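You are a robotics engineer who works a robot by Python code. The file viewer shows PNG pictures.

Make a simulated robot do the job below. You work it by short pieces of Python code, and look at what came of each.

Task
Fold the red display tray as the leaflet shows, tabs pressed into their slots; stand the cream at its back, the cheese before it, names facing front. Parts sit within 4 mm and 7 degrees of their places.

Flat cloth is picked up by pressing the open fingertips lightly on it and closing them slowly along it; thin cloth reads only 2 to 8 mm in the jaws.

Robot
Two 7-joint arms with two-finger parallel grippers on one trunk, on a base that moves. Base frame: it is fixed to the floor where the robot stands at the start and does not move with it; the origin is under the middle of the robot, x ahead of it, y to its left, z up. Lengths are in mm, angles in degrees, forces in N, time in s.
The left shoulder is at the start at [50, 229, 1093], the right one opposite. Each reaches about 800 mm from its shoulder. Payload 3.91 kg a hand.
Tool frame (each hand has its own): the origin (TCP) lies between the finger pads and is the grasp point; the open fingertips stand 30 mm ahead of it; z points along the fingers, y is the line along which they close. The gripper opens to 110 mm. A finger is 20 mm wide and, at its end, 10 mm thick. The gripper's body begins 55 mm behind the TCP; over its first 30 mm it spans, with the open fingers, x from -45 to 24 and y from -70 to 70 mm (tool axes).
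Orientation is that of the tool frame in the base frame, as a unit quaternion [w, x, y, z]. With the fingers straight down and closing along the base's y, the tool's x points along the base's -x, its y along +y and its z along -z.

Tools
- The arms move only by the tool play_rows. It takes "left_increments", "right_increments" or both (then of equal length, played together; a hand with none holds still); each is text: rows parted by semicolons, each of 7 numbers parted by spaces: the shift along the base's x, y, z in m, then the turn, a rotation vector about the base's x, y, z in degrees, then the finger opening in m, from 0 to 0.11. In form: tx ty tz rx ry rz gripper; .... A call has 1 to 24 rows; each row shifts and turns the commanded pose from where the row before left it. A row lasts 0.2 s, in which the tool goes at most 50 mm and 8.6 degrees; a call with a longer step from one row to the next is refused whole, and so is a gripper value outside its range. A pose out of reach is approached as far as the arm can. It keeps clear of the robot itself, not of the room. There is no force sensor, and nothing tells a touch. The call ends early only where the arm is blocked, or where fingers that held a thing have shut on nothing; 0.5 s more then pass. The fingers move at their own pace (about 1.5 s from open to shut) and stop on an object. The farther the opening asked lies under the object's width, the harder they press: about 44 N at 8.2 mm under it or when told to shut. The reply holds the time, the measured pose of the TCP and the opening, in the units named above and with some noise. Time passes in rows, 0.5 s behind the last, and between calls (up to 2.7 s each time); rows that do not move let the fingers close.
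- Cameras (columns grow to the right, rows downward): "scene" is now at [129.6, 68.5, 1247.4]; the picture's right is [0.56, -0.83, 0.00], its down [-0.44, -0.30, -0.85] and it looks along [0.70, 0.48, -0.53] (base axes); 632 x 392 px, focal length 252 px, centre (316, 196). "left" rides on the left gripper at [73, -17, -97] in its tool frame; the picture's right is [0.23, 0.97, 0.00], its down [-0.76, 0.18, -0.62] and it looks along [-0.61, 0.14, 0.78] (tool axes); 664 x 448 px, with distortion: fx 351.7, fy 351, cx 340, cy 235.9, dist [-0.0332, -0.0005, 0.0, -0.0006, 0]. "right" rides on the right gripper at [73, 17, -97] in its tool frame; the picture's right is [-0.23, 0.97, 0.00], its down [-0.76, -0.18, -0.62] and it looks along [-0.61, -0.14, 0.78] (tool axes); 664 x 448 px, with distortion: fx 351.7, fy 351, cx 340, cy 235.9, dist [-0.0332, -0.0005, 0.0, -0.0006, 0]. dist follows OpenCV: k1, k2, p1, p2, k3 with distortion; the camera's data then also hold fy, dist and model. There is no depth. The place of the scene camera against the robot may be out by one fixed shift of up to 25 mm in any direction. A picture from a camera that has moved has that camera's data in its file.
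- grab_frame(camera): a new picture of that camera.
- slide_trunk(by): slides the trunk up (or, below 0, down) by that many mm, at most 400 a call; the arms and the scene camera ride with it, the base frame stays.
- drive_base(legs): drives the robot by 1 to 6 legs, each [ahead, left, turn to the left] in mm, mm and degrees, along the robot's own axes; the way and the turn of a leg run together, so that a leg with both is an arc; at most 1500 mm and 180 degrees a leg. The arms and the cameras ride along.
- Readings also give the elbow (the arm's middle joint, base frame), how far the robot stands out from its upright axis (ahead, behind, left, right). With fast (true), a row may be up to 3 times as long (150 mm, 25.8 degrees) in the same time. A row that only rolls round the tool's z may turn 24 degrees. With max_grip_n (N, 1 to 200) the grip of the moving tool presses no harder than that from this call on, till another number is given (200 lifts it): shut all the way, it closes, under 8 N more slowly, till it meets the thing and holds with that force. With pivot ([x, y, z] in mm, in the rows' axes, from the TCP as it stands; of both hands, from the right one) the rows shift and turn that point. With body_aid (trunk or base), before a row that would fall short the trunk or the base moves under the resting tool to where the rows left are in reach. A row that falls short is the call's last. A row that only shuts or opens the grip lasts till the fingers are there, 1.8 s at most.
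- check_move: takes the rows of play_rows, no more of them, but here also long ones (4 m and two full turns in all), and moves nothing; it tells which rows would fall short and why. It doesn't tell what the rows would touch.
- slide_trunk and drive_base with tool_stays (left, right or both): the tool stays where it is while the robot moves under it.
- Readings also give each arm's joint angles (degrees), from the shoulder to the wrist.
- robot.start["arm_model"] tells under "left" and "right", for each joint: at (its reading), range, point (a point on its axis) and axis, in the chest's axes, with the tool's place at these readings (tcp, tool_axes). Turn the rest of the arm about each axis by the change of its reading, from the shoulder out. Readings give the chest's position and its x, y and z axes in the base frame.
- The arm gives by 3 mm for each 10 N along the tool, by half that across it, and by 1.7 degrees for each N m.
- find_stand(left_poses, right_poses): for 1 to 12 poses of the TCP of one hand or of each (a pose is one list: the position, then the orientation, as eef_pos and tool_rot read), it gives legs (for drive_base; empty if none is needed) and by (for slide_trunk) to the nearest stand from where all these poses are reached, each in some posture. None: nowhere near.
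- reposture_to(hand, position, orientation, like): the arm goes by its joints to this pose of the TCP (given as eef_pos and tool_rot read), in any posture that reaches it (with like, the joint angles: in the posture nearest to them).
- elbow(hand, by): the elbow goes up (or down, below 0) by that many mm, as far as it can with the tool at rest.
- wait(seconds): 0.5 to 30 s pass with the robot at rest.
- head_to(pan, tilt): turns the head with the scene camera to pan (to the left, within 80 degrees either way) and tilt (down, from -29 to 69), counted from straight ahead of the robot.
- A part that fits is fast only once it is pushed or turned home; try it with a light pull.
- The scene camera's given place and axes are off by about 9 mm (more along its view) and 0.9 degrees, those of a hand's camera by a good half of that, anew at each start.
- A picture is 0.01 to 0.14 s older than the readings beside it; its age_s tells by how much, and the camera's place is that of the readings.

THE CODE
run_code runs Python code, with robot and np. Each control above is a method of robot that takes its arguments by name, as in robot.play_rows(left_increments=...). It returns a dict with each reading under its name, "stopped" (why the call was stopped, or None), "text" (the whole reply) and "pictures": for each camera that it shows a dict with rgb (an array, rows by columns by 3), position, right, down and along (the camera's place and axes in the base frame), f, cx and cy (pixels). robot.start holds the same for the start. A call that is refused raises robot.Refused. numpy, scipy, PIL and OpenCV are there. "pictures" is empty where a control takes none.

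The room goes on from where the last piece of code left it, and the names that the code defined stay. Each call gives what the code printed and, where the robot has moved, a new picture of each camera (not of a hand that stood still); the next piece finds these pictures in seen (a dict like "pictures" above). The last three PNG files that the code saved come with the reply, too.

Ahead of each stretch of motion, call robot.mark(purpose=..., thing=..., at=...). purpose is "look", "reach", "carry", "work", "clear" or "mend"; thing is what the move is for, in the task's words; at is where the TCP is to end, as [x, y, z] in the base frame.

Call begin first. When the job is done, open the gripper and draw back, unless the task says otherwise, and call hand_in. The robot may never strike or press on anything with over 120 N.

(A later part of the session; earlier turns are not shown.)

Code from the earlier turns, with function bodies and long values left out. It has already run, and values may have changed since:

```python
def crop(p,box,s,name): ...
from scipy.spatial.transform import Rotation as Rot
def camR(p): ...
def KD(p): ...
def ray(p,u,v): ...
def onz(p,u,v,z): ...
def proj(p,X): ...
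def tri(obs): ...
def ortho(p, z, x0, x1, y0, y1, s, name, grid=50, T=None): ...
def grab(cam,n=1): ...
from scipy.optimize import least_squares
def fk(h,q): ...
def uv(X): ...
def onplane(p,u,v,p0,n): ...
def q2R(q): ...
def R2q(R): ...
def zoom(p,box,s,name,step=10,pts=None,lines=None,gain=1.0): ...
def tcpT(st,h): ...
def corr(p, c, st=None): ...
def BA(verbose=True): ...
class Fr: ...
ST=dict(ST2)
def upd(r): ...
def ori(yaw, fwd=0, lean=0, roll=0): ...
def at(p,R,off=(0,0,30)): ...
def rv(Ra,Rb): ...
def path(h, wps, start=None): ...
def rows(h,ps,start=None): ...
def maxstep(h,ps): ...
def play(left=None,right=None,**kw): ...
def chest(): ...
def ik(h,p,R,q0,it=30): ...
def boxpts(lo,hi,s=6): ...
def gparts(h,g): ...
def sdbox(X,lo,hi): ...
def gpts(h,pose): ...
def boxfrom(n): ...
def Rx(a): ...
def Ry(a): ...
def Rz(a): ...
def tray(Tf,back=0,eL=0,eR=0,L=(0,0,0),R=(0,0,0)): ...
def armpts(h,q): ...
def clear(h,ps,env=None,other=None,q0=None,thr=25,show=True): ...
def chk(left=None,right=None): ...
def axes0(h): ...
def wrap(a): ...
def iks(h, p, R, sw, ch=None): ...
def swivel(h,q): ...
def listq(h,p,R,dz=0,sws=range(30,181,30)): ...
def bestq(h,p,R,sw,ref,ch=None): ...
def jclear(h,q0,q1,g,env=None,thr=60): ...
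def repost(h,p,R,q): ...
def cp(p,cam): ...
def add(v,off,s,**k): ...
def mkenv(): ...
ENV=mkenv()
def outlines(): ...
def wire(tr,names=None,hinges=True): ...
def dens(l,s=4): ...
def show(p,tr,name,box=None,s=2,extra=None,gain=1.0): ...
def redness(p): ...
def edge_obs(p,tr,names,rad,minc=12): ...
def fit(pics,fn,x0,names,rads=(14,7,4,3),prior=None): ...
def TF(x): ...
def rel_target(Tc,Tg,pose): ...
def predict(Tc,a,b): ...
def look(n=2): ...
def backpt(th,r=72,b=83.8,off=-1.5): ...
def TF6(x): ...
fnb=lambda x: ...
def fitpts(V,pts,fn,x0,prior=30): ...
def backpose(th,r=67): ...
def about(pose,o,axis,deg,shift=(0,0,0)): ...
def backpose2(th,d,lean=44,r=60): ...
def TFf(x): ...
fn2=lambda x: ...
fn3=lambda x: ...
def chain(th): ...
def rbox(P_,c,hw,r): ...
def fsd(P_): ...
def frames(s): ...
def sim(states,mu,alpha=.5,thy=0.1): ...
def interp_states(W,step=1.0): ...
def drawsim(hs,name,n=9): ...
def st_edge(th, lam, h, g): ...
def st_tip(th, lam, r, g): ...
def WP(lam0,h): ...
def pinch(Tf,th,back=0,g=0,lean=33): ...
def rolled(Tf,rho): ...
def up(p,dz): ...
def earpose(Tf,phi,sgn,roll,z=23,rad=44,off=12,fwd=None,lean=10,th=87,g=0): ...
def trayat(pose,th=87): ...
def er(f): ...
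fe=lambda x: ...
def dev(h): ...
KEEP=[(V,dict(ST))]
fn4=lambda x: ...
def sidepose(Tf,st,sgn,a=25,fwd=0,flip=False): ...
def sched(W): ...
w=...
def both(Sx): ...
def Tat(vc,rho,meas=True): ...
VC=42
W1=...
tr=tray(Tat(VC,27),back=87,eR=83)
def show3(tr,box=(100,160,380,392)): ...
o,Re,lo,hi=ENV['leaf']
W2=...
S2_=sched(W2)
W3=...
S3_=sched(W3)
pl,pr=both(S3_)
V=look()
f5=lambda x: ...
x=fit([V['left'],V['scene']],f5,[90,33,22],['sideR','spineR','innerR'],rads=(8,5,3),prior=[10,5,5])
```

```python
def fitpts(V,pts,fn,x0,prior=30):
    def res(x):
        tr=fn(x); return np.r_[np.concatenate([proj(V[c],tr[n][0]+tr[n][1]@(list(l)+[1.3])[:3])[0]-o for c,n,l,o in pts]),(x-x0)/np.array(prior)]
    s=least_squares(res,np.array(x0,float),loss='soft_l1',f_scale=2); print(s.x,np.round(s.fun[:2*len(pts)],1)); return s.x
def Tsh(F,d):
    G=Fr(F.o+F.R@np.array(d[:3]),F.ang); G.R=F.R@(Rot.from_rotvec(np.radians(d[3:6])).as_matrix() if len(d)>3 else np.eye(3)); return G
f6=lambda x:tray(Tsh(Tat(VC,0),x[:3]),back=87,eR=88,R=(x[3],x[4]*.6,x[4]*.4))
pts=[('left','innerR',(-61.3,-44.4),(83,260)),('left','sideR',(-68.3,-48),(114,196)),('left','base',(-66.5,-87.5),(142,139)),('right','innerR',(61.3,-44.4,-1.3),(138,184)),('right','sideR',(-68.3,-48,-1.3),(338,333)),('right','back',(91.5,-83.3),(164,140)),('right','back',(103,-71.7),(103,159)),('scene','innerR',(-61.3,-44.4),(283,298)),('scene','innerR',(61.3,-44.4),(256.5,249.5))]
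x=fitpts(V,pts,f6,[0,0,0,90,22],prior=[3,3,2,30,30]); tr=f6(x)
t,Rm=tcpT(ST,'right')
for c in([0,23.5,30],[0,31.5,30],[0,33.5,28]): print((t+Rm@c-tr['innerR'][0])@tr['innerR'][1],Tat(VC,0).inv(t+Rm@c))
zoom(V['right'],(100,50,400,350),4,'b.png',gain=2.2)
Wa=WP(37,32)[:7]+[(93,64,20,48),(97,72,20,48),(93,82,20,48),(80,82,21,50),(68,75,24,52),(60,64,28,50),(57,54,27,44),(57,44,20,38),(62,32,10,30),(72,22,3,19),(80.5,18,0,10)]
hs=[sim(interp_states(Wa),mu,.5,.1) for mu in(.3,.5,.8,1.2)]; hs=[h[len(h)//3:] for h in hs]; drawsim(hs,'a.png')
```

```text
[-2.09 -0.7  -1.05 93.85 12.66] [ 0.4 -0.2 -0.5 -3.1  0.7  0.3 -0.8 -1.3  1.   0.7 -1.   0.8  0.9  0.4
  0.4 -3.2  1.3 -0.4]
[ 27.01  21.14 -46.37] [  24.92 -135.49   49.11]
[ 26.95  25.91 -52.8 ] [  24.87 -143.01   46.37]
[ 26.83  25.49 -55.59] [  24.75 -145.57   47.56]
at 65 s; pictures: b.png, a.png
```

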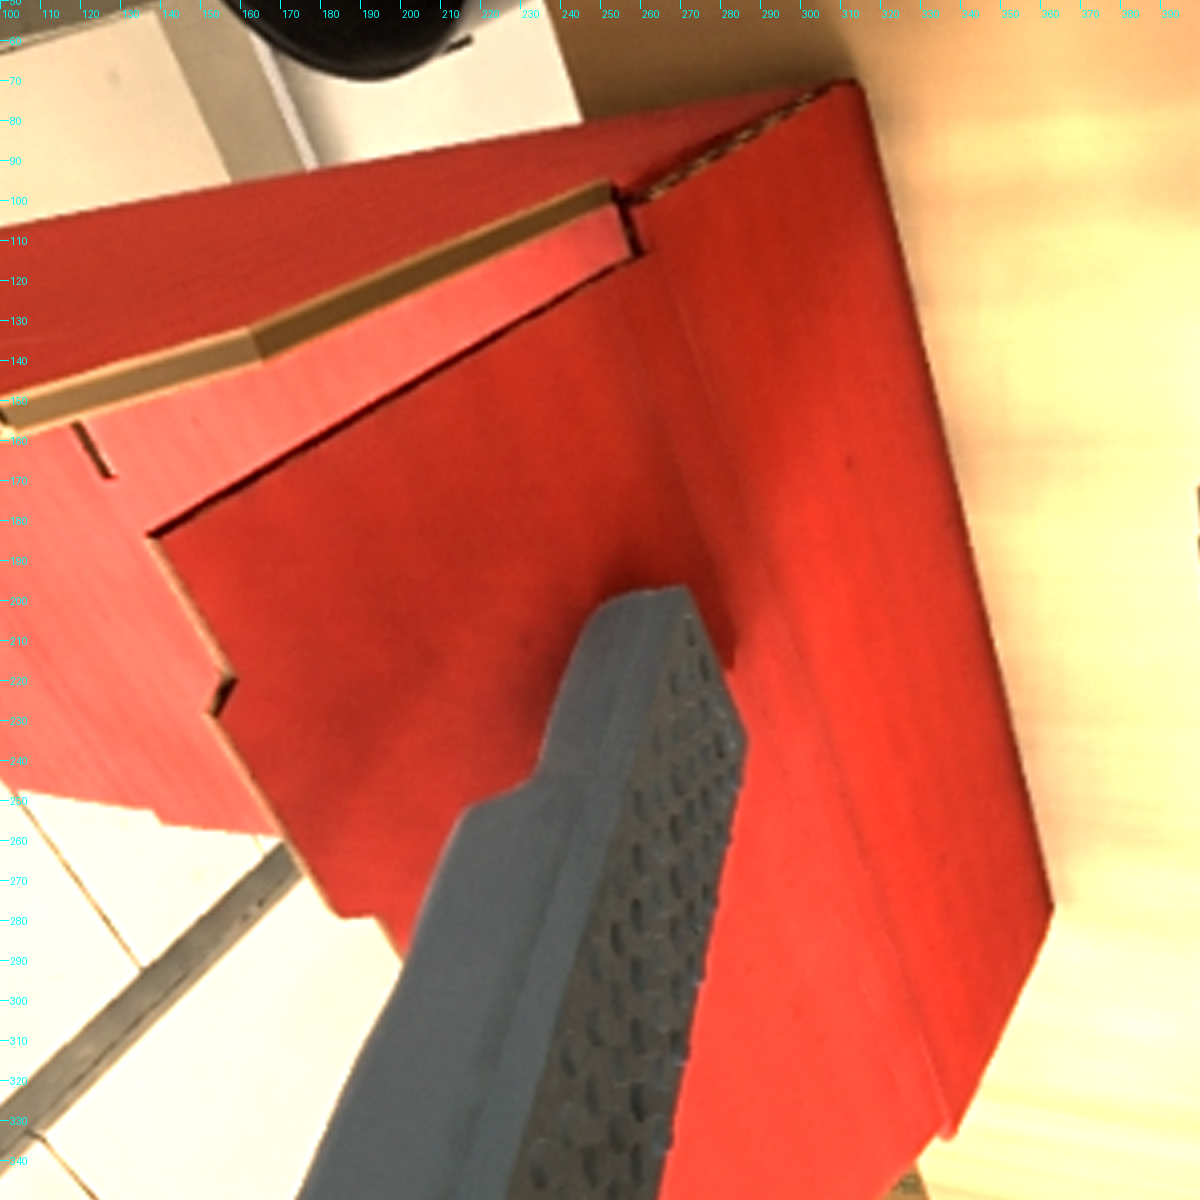

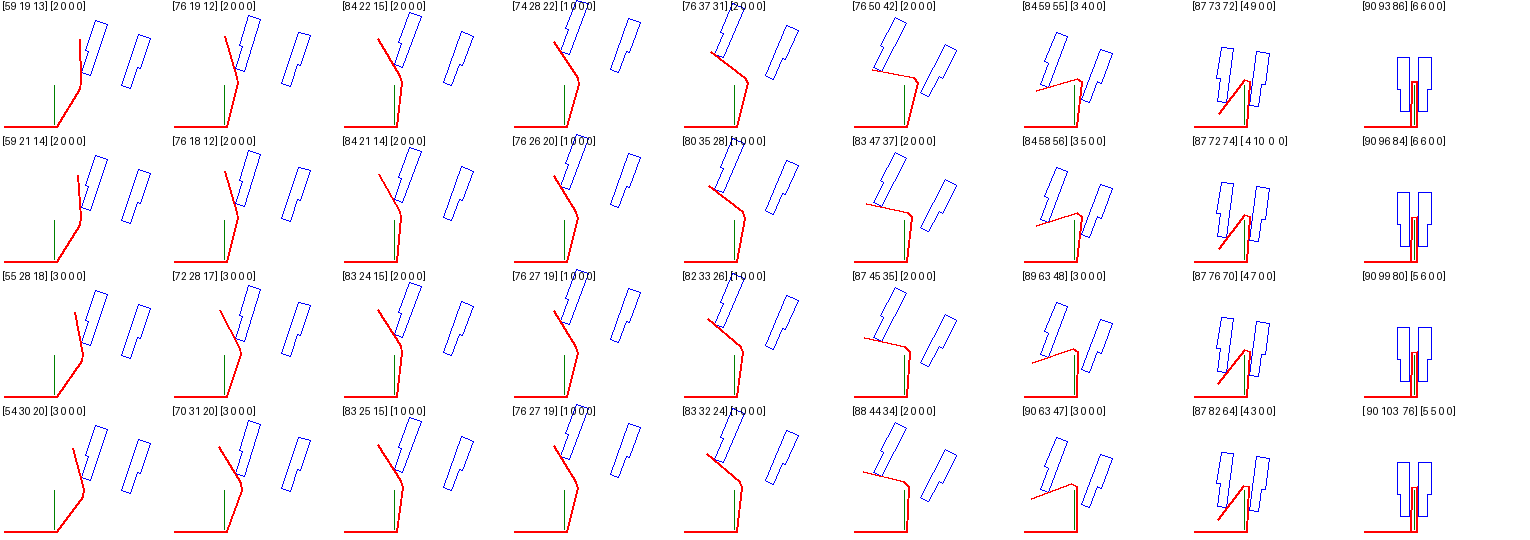

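```python
W4=[W3[-1][:-1]+(0,),(92,71,20,48,24,3,VC,0,87,2),(88,80,20,48,23,3,VC,0,87,2),(78,80,21,48,23,3,VC,0,87,2),(67,73,23,48,23,3,VC,0,87,2),(59,63,25,48,23,3,VC,0,87,2),(56,54,25,45,23,3,VC,0,87,2)]
S4_=sched(W4); pl,pr=both(S4_); clear('right',pr,env={**ENV,'back':tray(Tat(VC,0),back=87)['back']},other=pl,thr=40)
r=play(right=pr)
V=look()
f6=lambda x:tray(Tsh(Tat(VC,0),x[:3]),back=87,eR=88,R=(x[3],x[4]*.55,x[4]*.45))
show(V['right'],f6([-1,0,-.5,88,95]),'a.png',gain=1.8); show(V['left'],f6([-1,0,-.5,88,95]),'b.png'); show(V['scene'],f6([-1,0,-.5,88,95]),'c.png',box=(200,200,340,350),s=7)
```

```text
right steps [7.2 1.2] ikerr 0.1 q end [  90.76    8.14 -114.17   73.69  -59.19   51.28   26.19] 
  near: {('finger', 'back'): (34.6, 0), ('finger', 'bench'): (30.8, 11), ('body', 'back'): (39.4, 11)}
left tcp [655.1 710.9 923.1] err [-1.52 -0.18 -1.25] [ 0.13  0.12 -0.35] gap 2.0 q [52.8, 61.0, -65.8, 106.8, 87.6, -57.2, -25.9] elbow(bench) [234.1  464.63 269.5 ]
right tcp [672.2 566.3 914.3] err [-1.   -0.42  1.16] [-0.09  0.25  0.03] gap 44.0 q [90.6, 8.2, -113.8, 73.6, -59.3, 51.7, 26.4] elbow(bench) [  88.87 -293.93  357.3 ]
t 68.1 chest [200.6, 499.5, 1202.9] [("right joints allow a turn about the tool's z of", [170.0, -200.0])]
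at 68 s; pictures: scene, right, a.png, b.png, c.png
```

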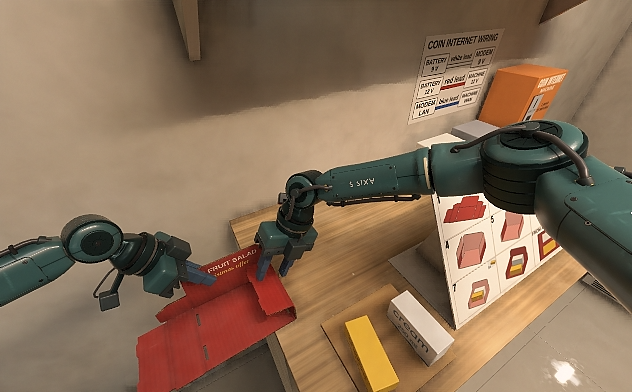

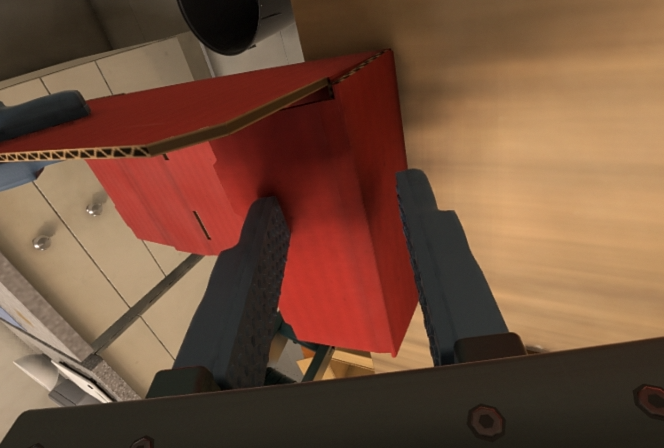

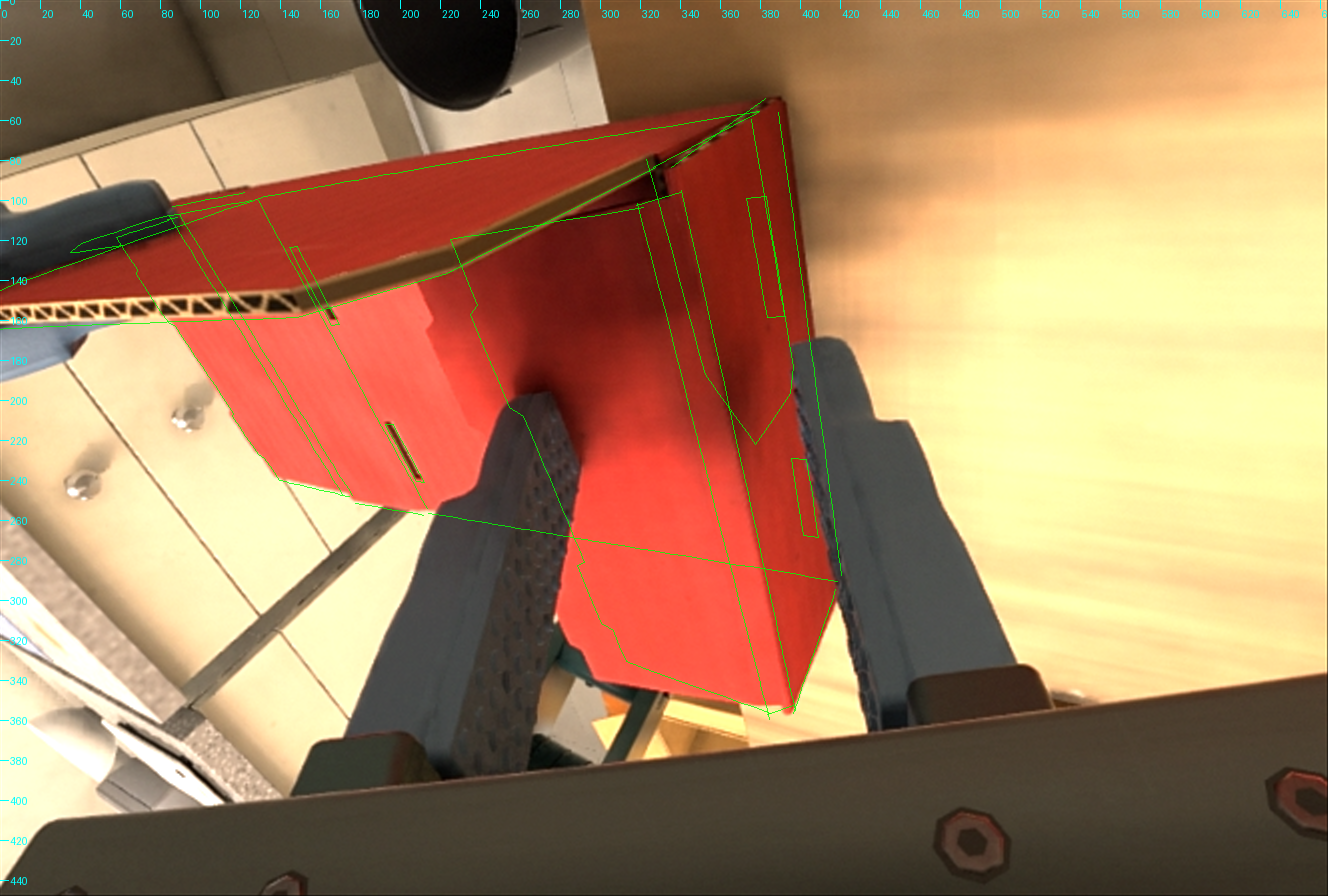

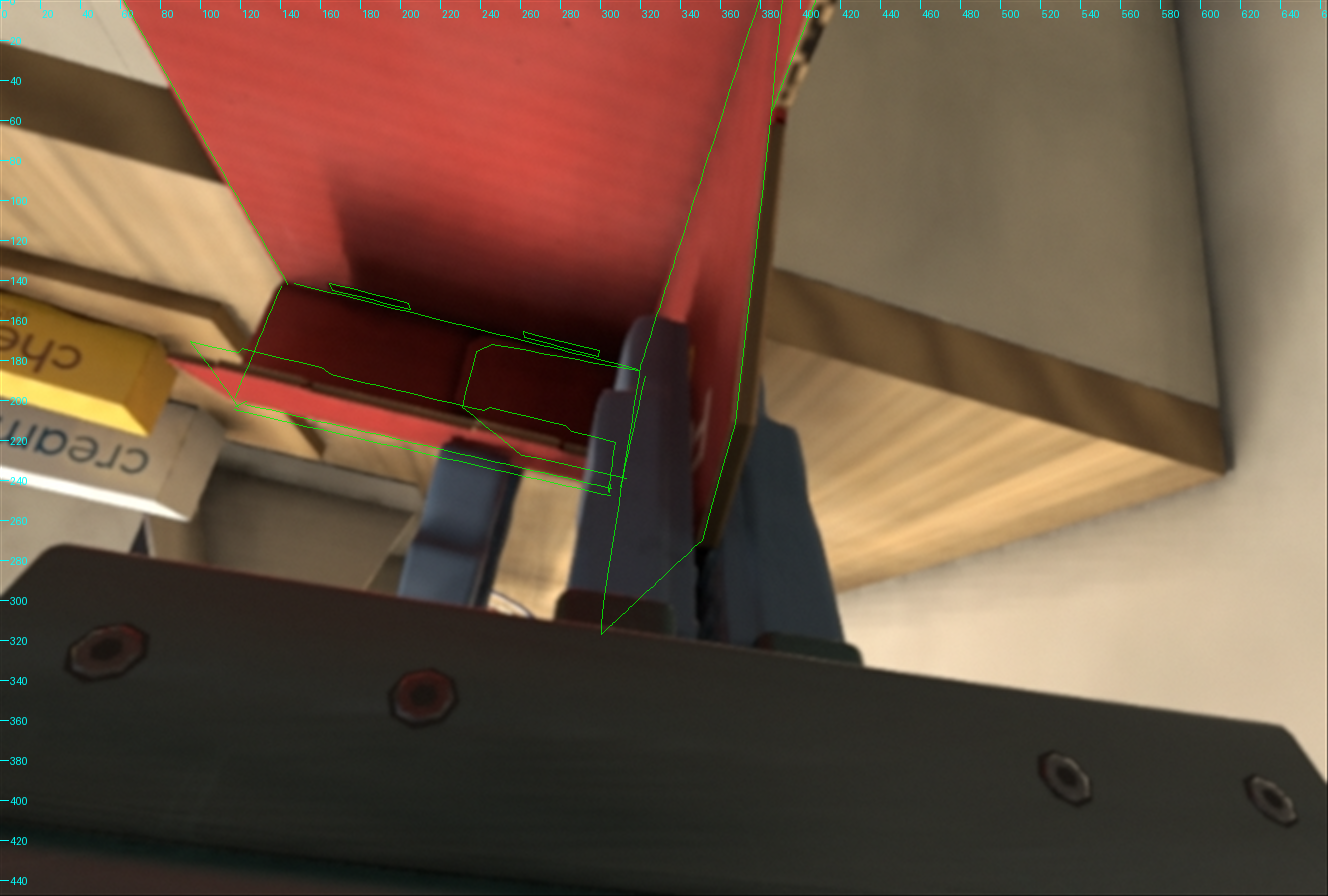

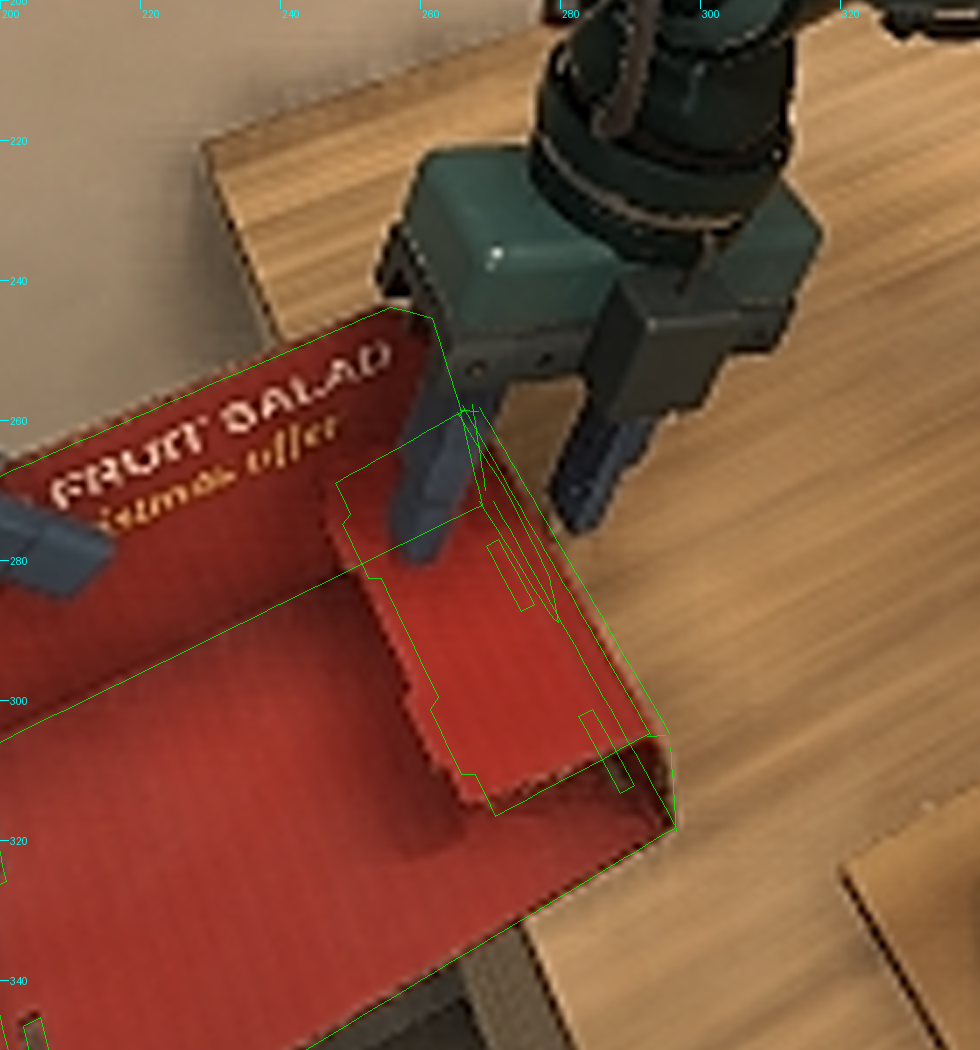

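```python
W5=[W4[-1][:-1]+(0,),(56,44,19,39,23,3,VC,0,87.5,3),(61,32,10,32,23,3,VC,0,88,3),(68,24,4,24,23,3,VC,0,88.5,3)]
S5_=sched(W5); pl,pr=both(S5_); clear('right',pr,env={**ENV,'back':tray(Tat(VC,0),back=88.5)['back']},other=pl,thr=40)
r=play(left=pl,right=pr)
V=look()
f6=lambda x:tray(Tsh(Tat(VC,0),x[:3]),back=88.5,eR=90,R=x[3:6])
def show3b(tr):
    show(V['right'],tr,'a.png',gain=1.8); show(V['left'],tr,'b.png',box=(60,100,380,300),s=4,gain=1.5); show(V['scene'],None,'c.png',box=(220,220,330,340),s=9,gain=1.3)
show3b(f6([0,0,-.5,88,90,60]))
```

```text
right steps [2.7 3.3] ikerr 0.3 q end [  97.3    -4.89 -124.86   72.11  -68.69   54.47   42.3 ] 
  near: {('finger', 'bench'): (21.6, 8), ('finger', 'back'): (33.1, 8), ('body', 'back'): (26.0, 8), ('cam', 'back'): (30.0, 8), ('body2', 'back'): (35.8, 8)}
left tcp [654.6 709.3 924.2] err [-0.13 -0.81 -0.23] [-0.24  0.21 -0.13] gap 2.0 q [52.4, 61.4, -65.9, 108.1, 85.6, -56.2, -24.7] elbow(bench) [232.88 465.08 268.1 ]
right tcp [668.7 574.1 897.1] err [-1.32  1.15  2.55] [ 0.18  0.2  -0.04] gap 24.1 q [97.2, -4.7, -124.3, 72.2, -68.7, 54.8, 42.2] elbow(bench) [ 116.08 -223.8   390.9 ]
t 70.4 chest [200.6, 499.5, 1202.9] [("left joints allow a turn about the tool's z of", [140.0, -190.0]), ("right joints allow a turn about the tool's z of", [140.0, -210.0])]
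at 70 s; pictures: scene, right, a.png, b.png, c.png
```

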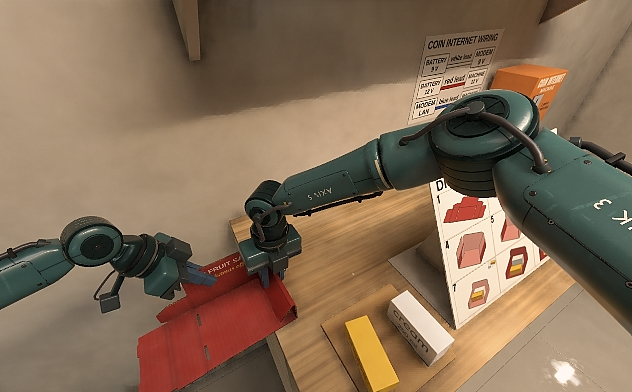

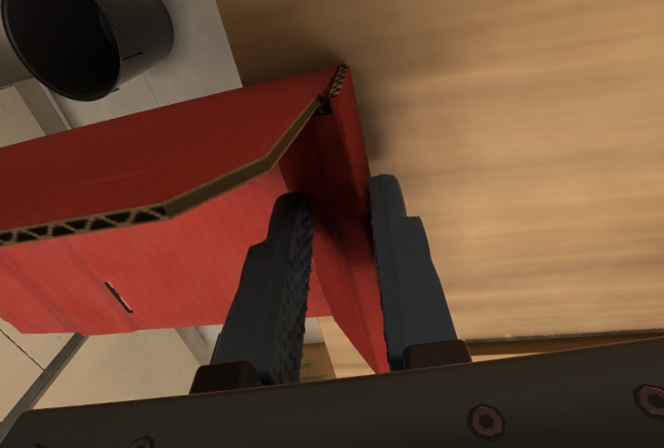

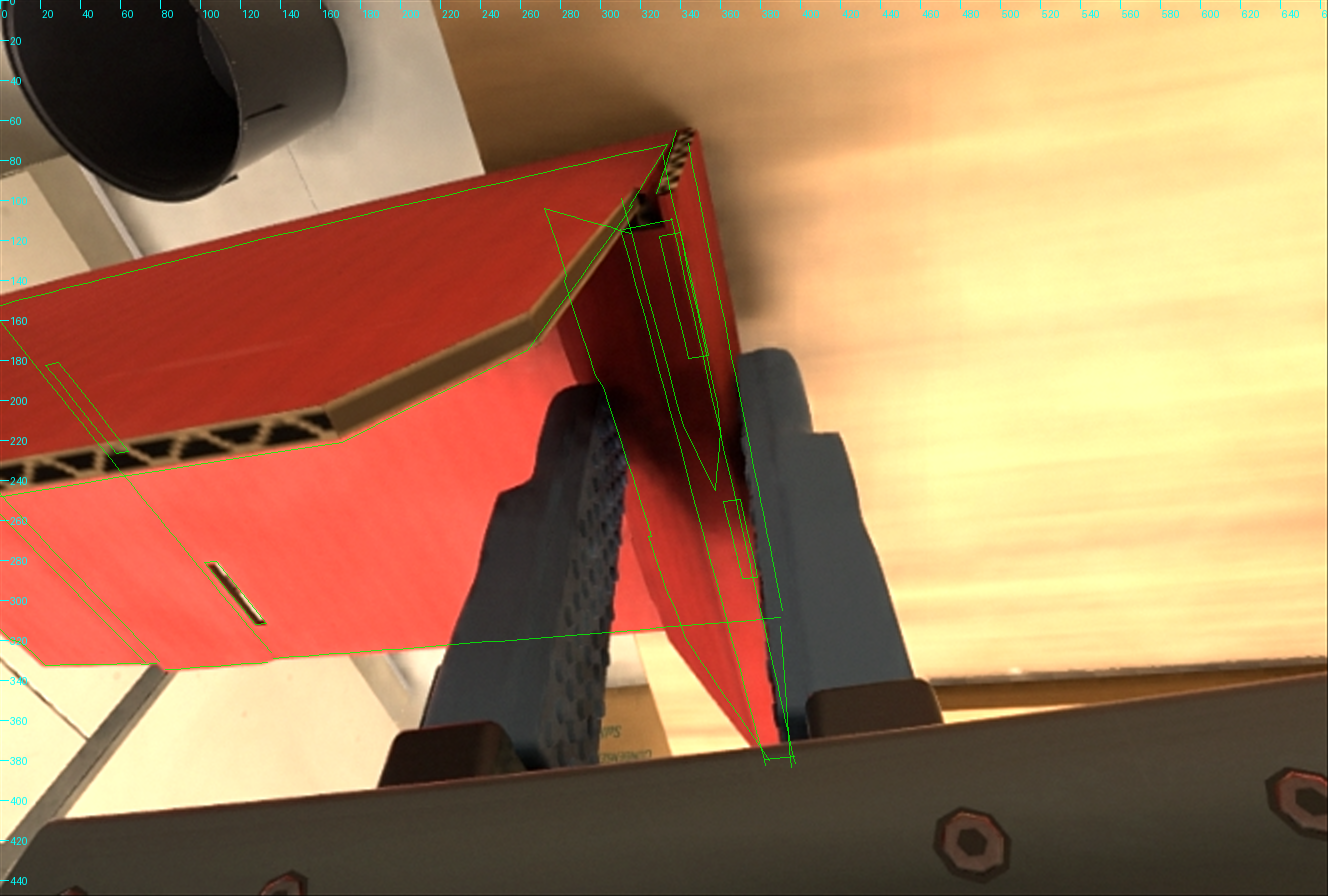

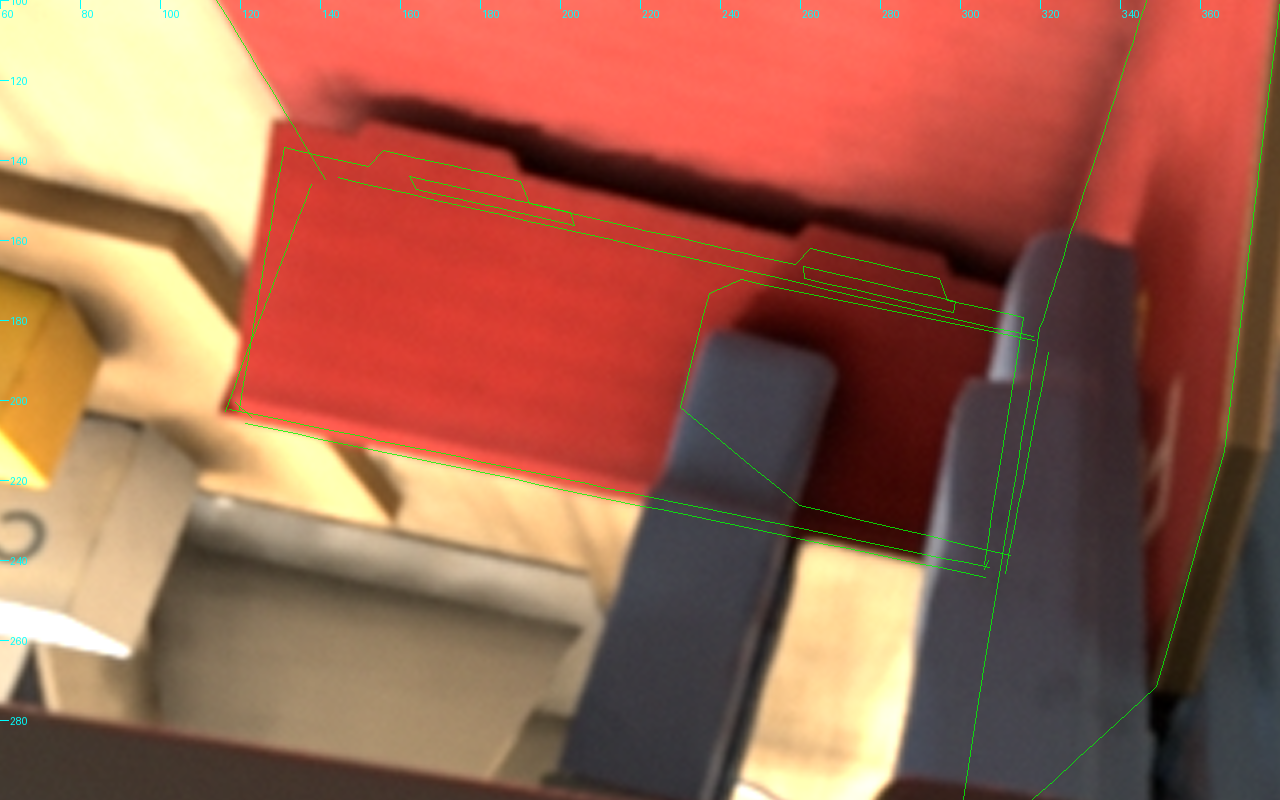

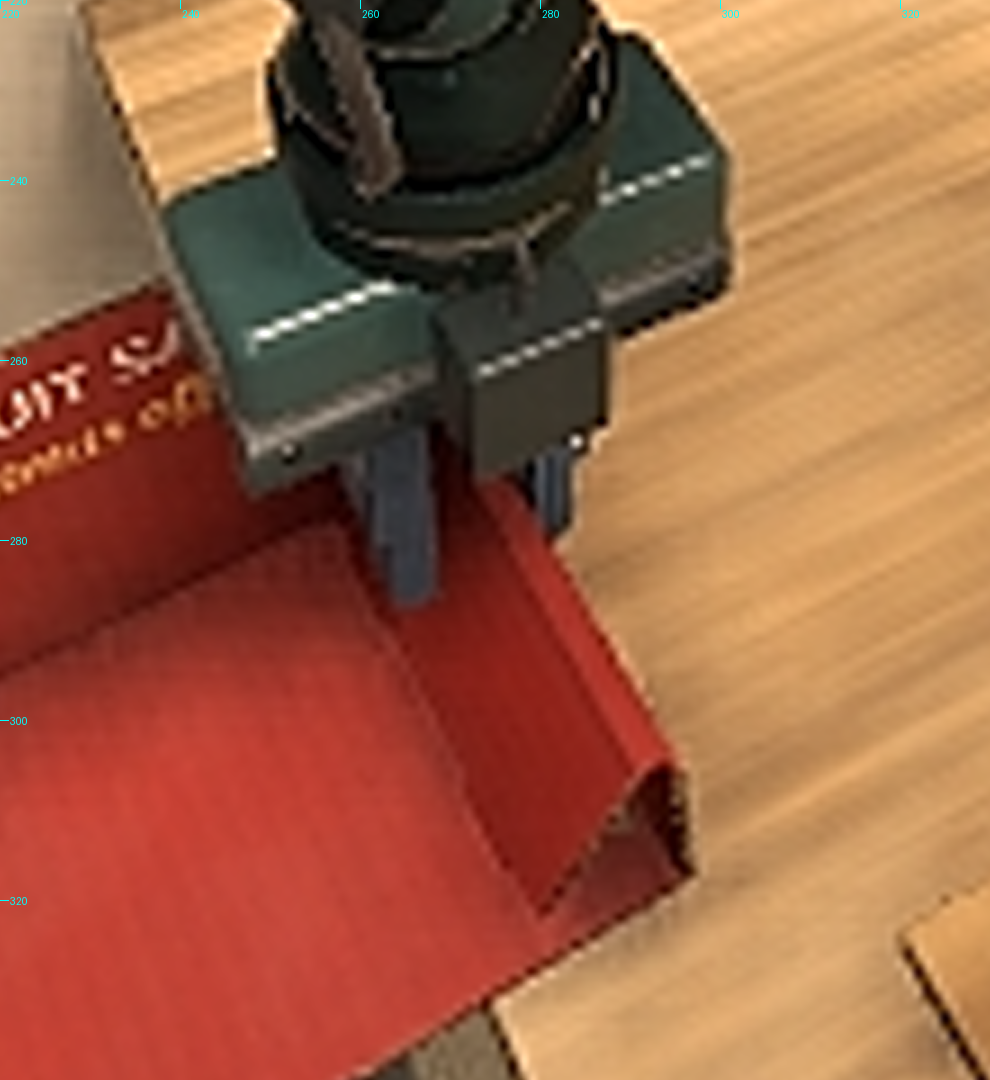

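```python
W6=[W5[-1][:-1]+(0,),(72,21.5,2,20,23,3,VC,0,89,1),(75.5,20,1,16,23,3,VC,0,89,1),(79,19.5,0,13,23,3,VC,0,89.5,1)]
S6_=sched(W6); pl,pr=both(S6_)
pr.append([pr[-1][0],pr[-1][1],5]); pl.append(pl[-1])
r=play(left=pl,right=pr)
V=look(3)
f6=lambda x:tray(Tsh(Tat(VC,0),x[:3]),back=89.5,eR=90,R=x[3:6])
show3b(f6([0,0,-.5,90,90,90])); zoom(V['left'],(100,110,340,250),5.5,'b.png',gain=1.8)
```

```text
left tcp [654.  707.4 924.9] err [ 0.54 -2.07  0.44] [-0.22  0.21 -0.27] gap 2.0 q [52.3, 61.6, -66.0, 108.9, 84.2, -55.7, -23.9] elbow(bench) [232.74 467.9  270.9 ]
right tcp [670.5 572.9 895. ] err [-1.08  3.01  4.04] [ 1.35  0.73 -0.11] gap 17.1 q [97.8, -6.2, -125.6, 71.8, -69.7, 55.5, 43.9] elbow(bench) [ 117.81 -215.68  394.1 ]
t 71.5 chest [200.2, 499.6, 1203.0] [("left joints allow a turn about the tool's z of", [150.0, -190.0]), ("right joints allow a turn about the tool's z of", [140.0, -210.0])]
at 72 s; pictures: scene, right, a.png, c.png, b.png
```

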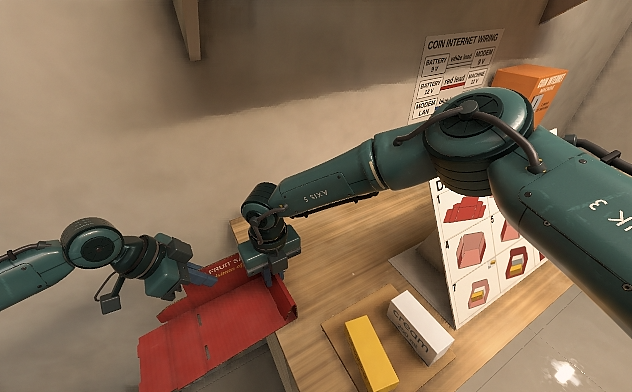

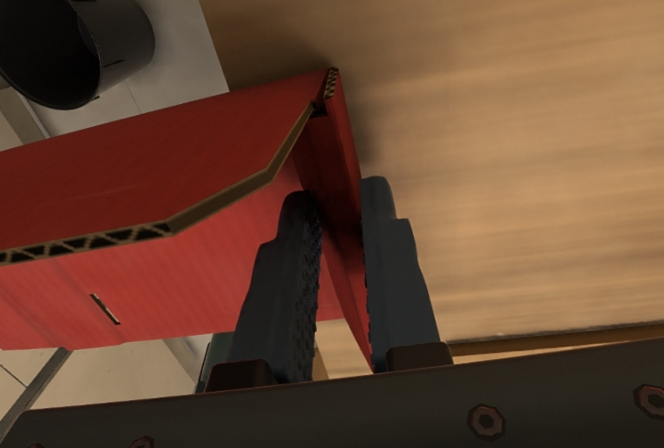

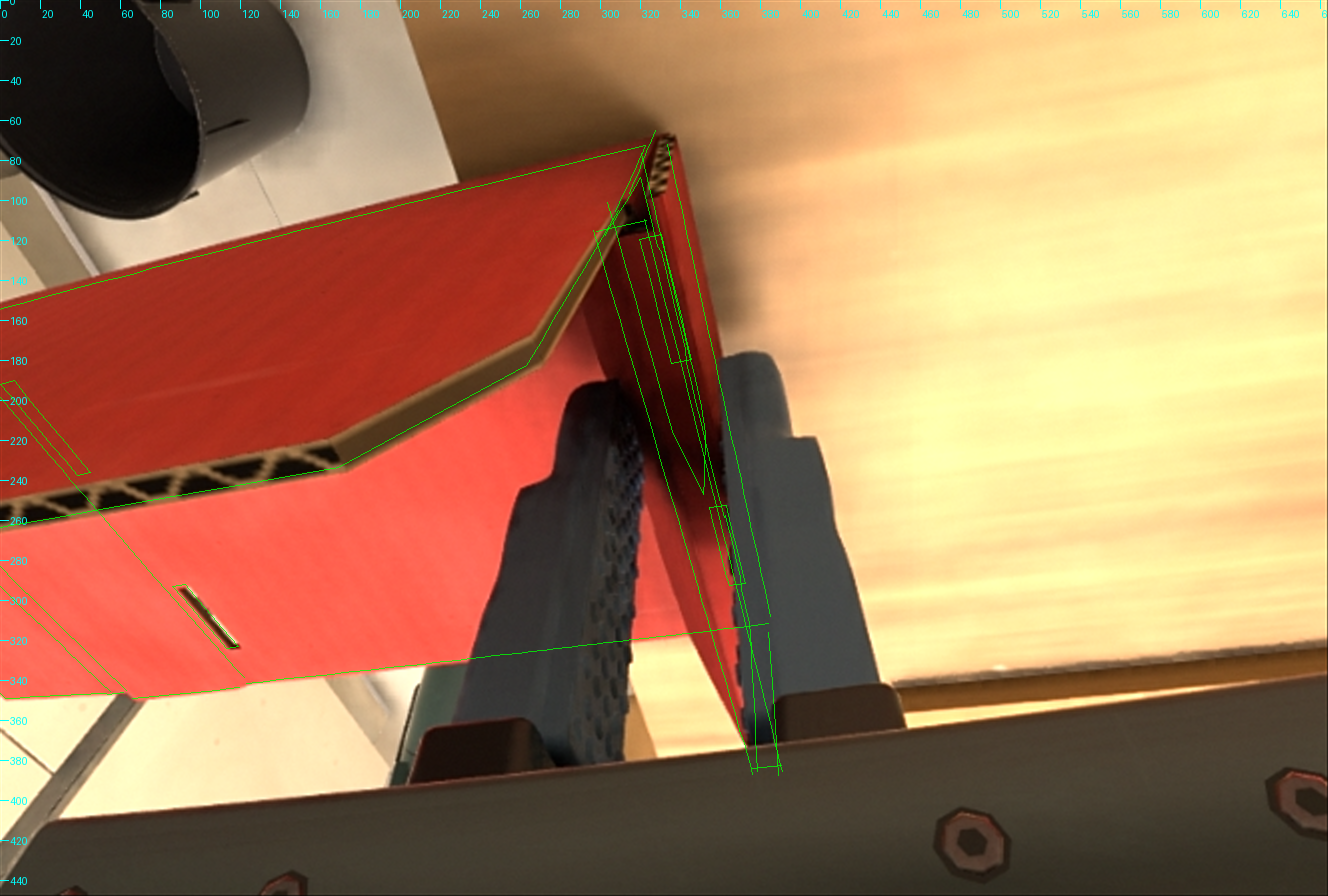

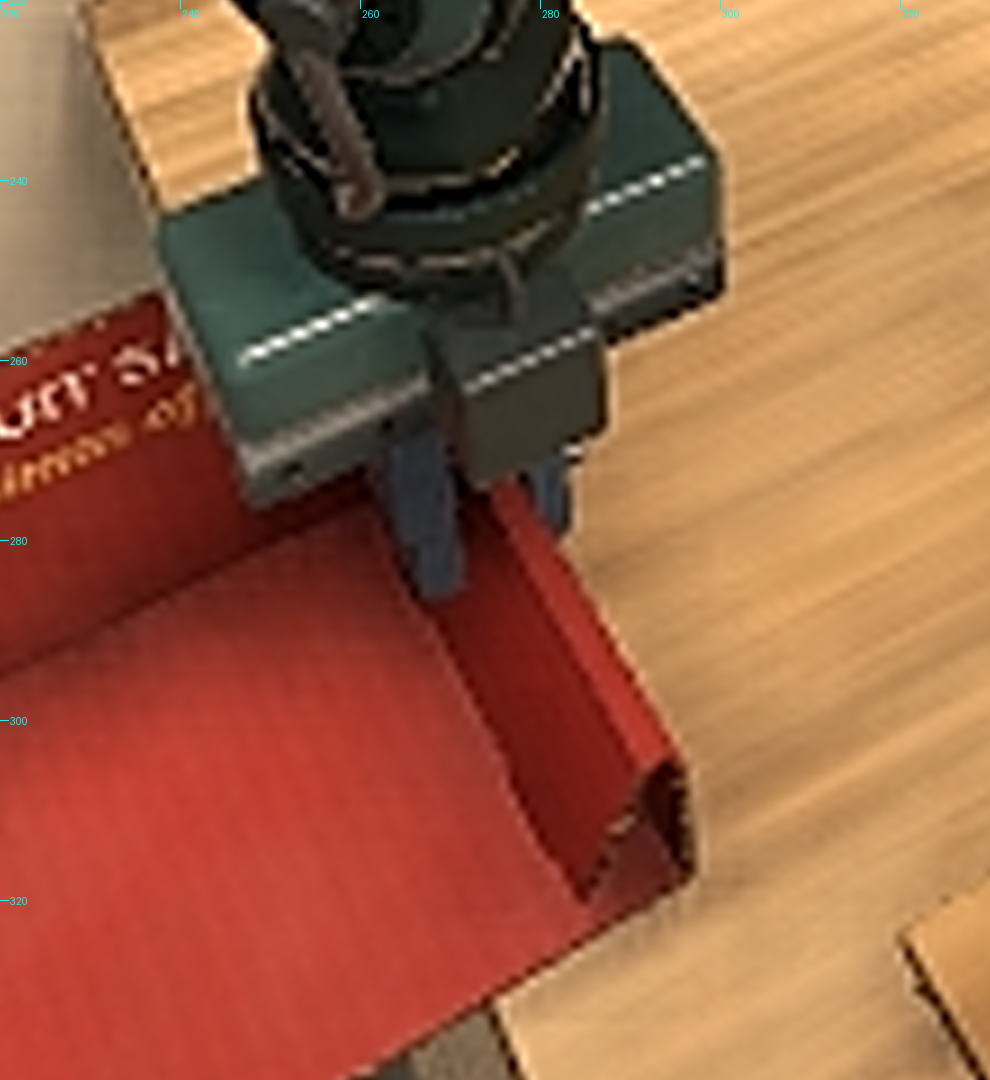

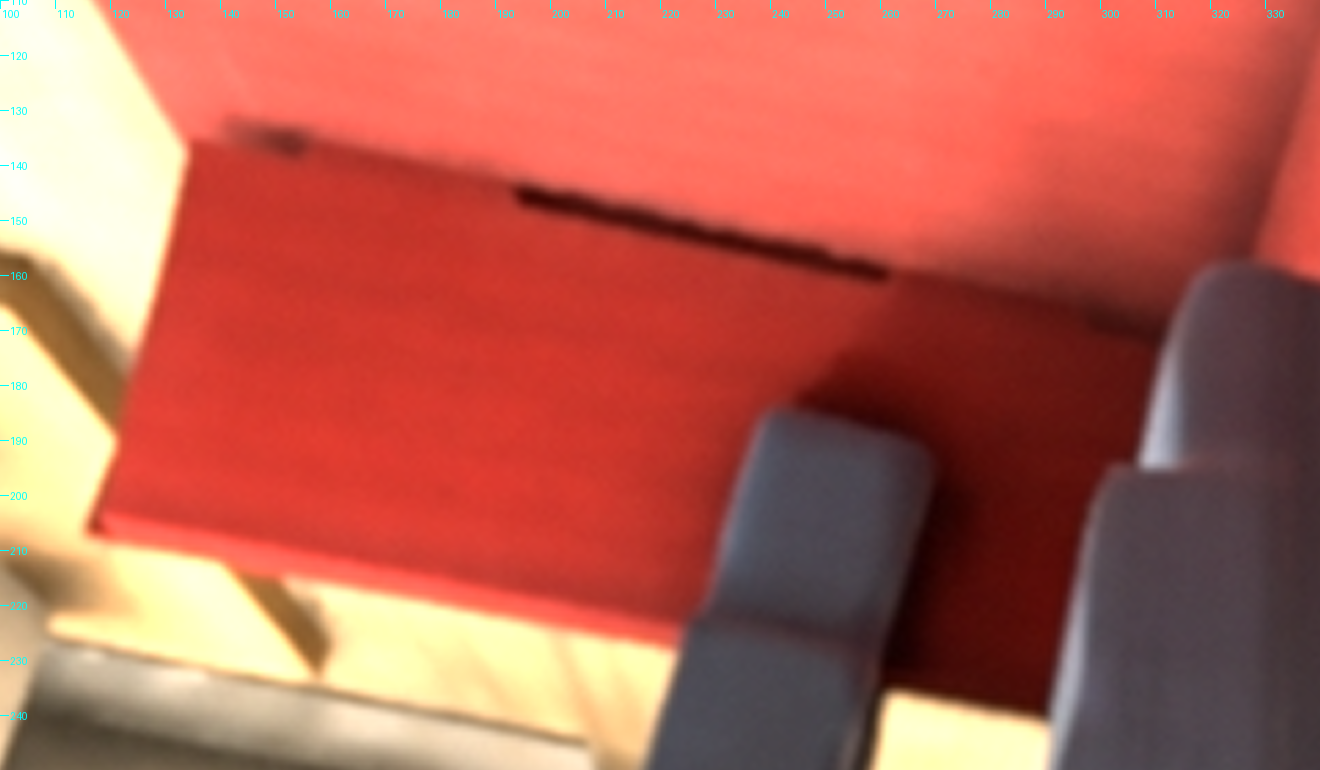

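```python
def cpose(Tf,s,z,lam,g,sgn=-1,a=23,fwd=3,flip=True):
    p=sidepose(Tf,(s,z,lam,0),sgn,a,fwd,flip); p[2]=g; return p
Tq=Tat(VC,0)
r=play(right=[cpose(Tq,84.5,22,3,5),cpose(Tq,83.8,24.5,6,5),cpose(Tq,83.5,26,9,5),cpose(Tq,83.5,26.5,11,5)])
V=look(3)
show3b(f6([0,0,-.5,90,90,90])); zoom(V['left'],(100,110,340,250),5.5,'b.png',gain=1.8)
```

```text
left tcp [653.4 707.4 925.4] err [-0.06 -2.07  0.94] [ 0.35  0.45 -0.23] gap 2.0 q [52.7, 61.5, -66.1, 109.0, 84.1, -56.4, -23.7] elbow(bench) [235.16 465.03 270.6 ]
right tcp [672.1 567.7 895.9] err [-1.17  1.13 -1.51] [-0.96 -0.58 -0.04] gap 11.9 q [95.4, -0.3, -122.1, 73.2, -67.3, 52.7, 38.2] elbow(bench) [ 105.4  -247.17  379.1 ]
t 73.0 chest [200.7, 499.5, 1202.9] [("right joints allow a turn about the tool's z of", [150.0, -210.0])]
at 73 s; pictures: scene, right, a.png, c.png, b.png
```

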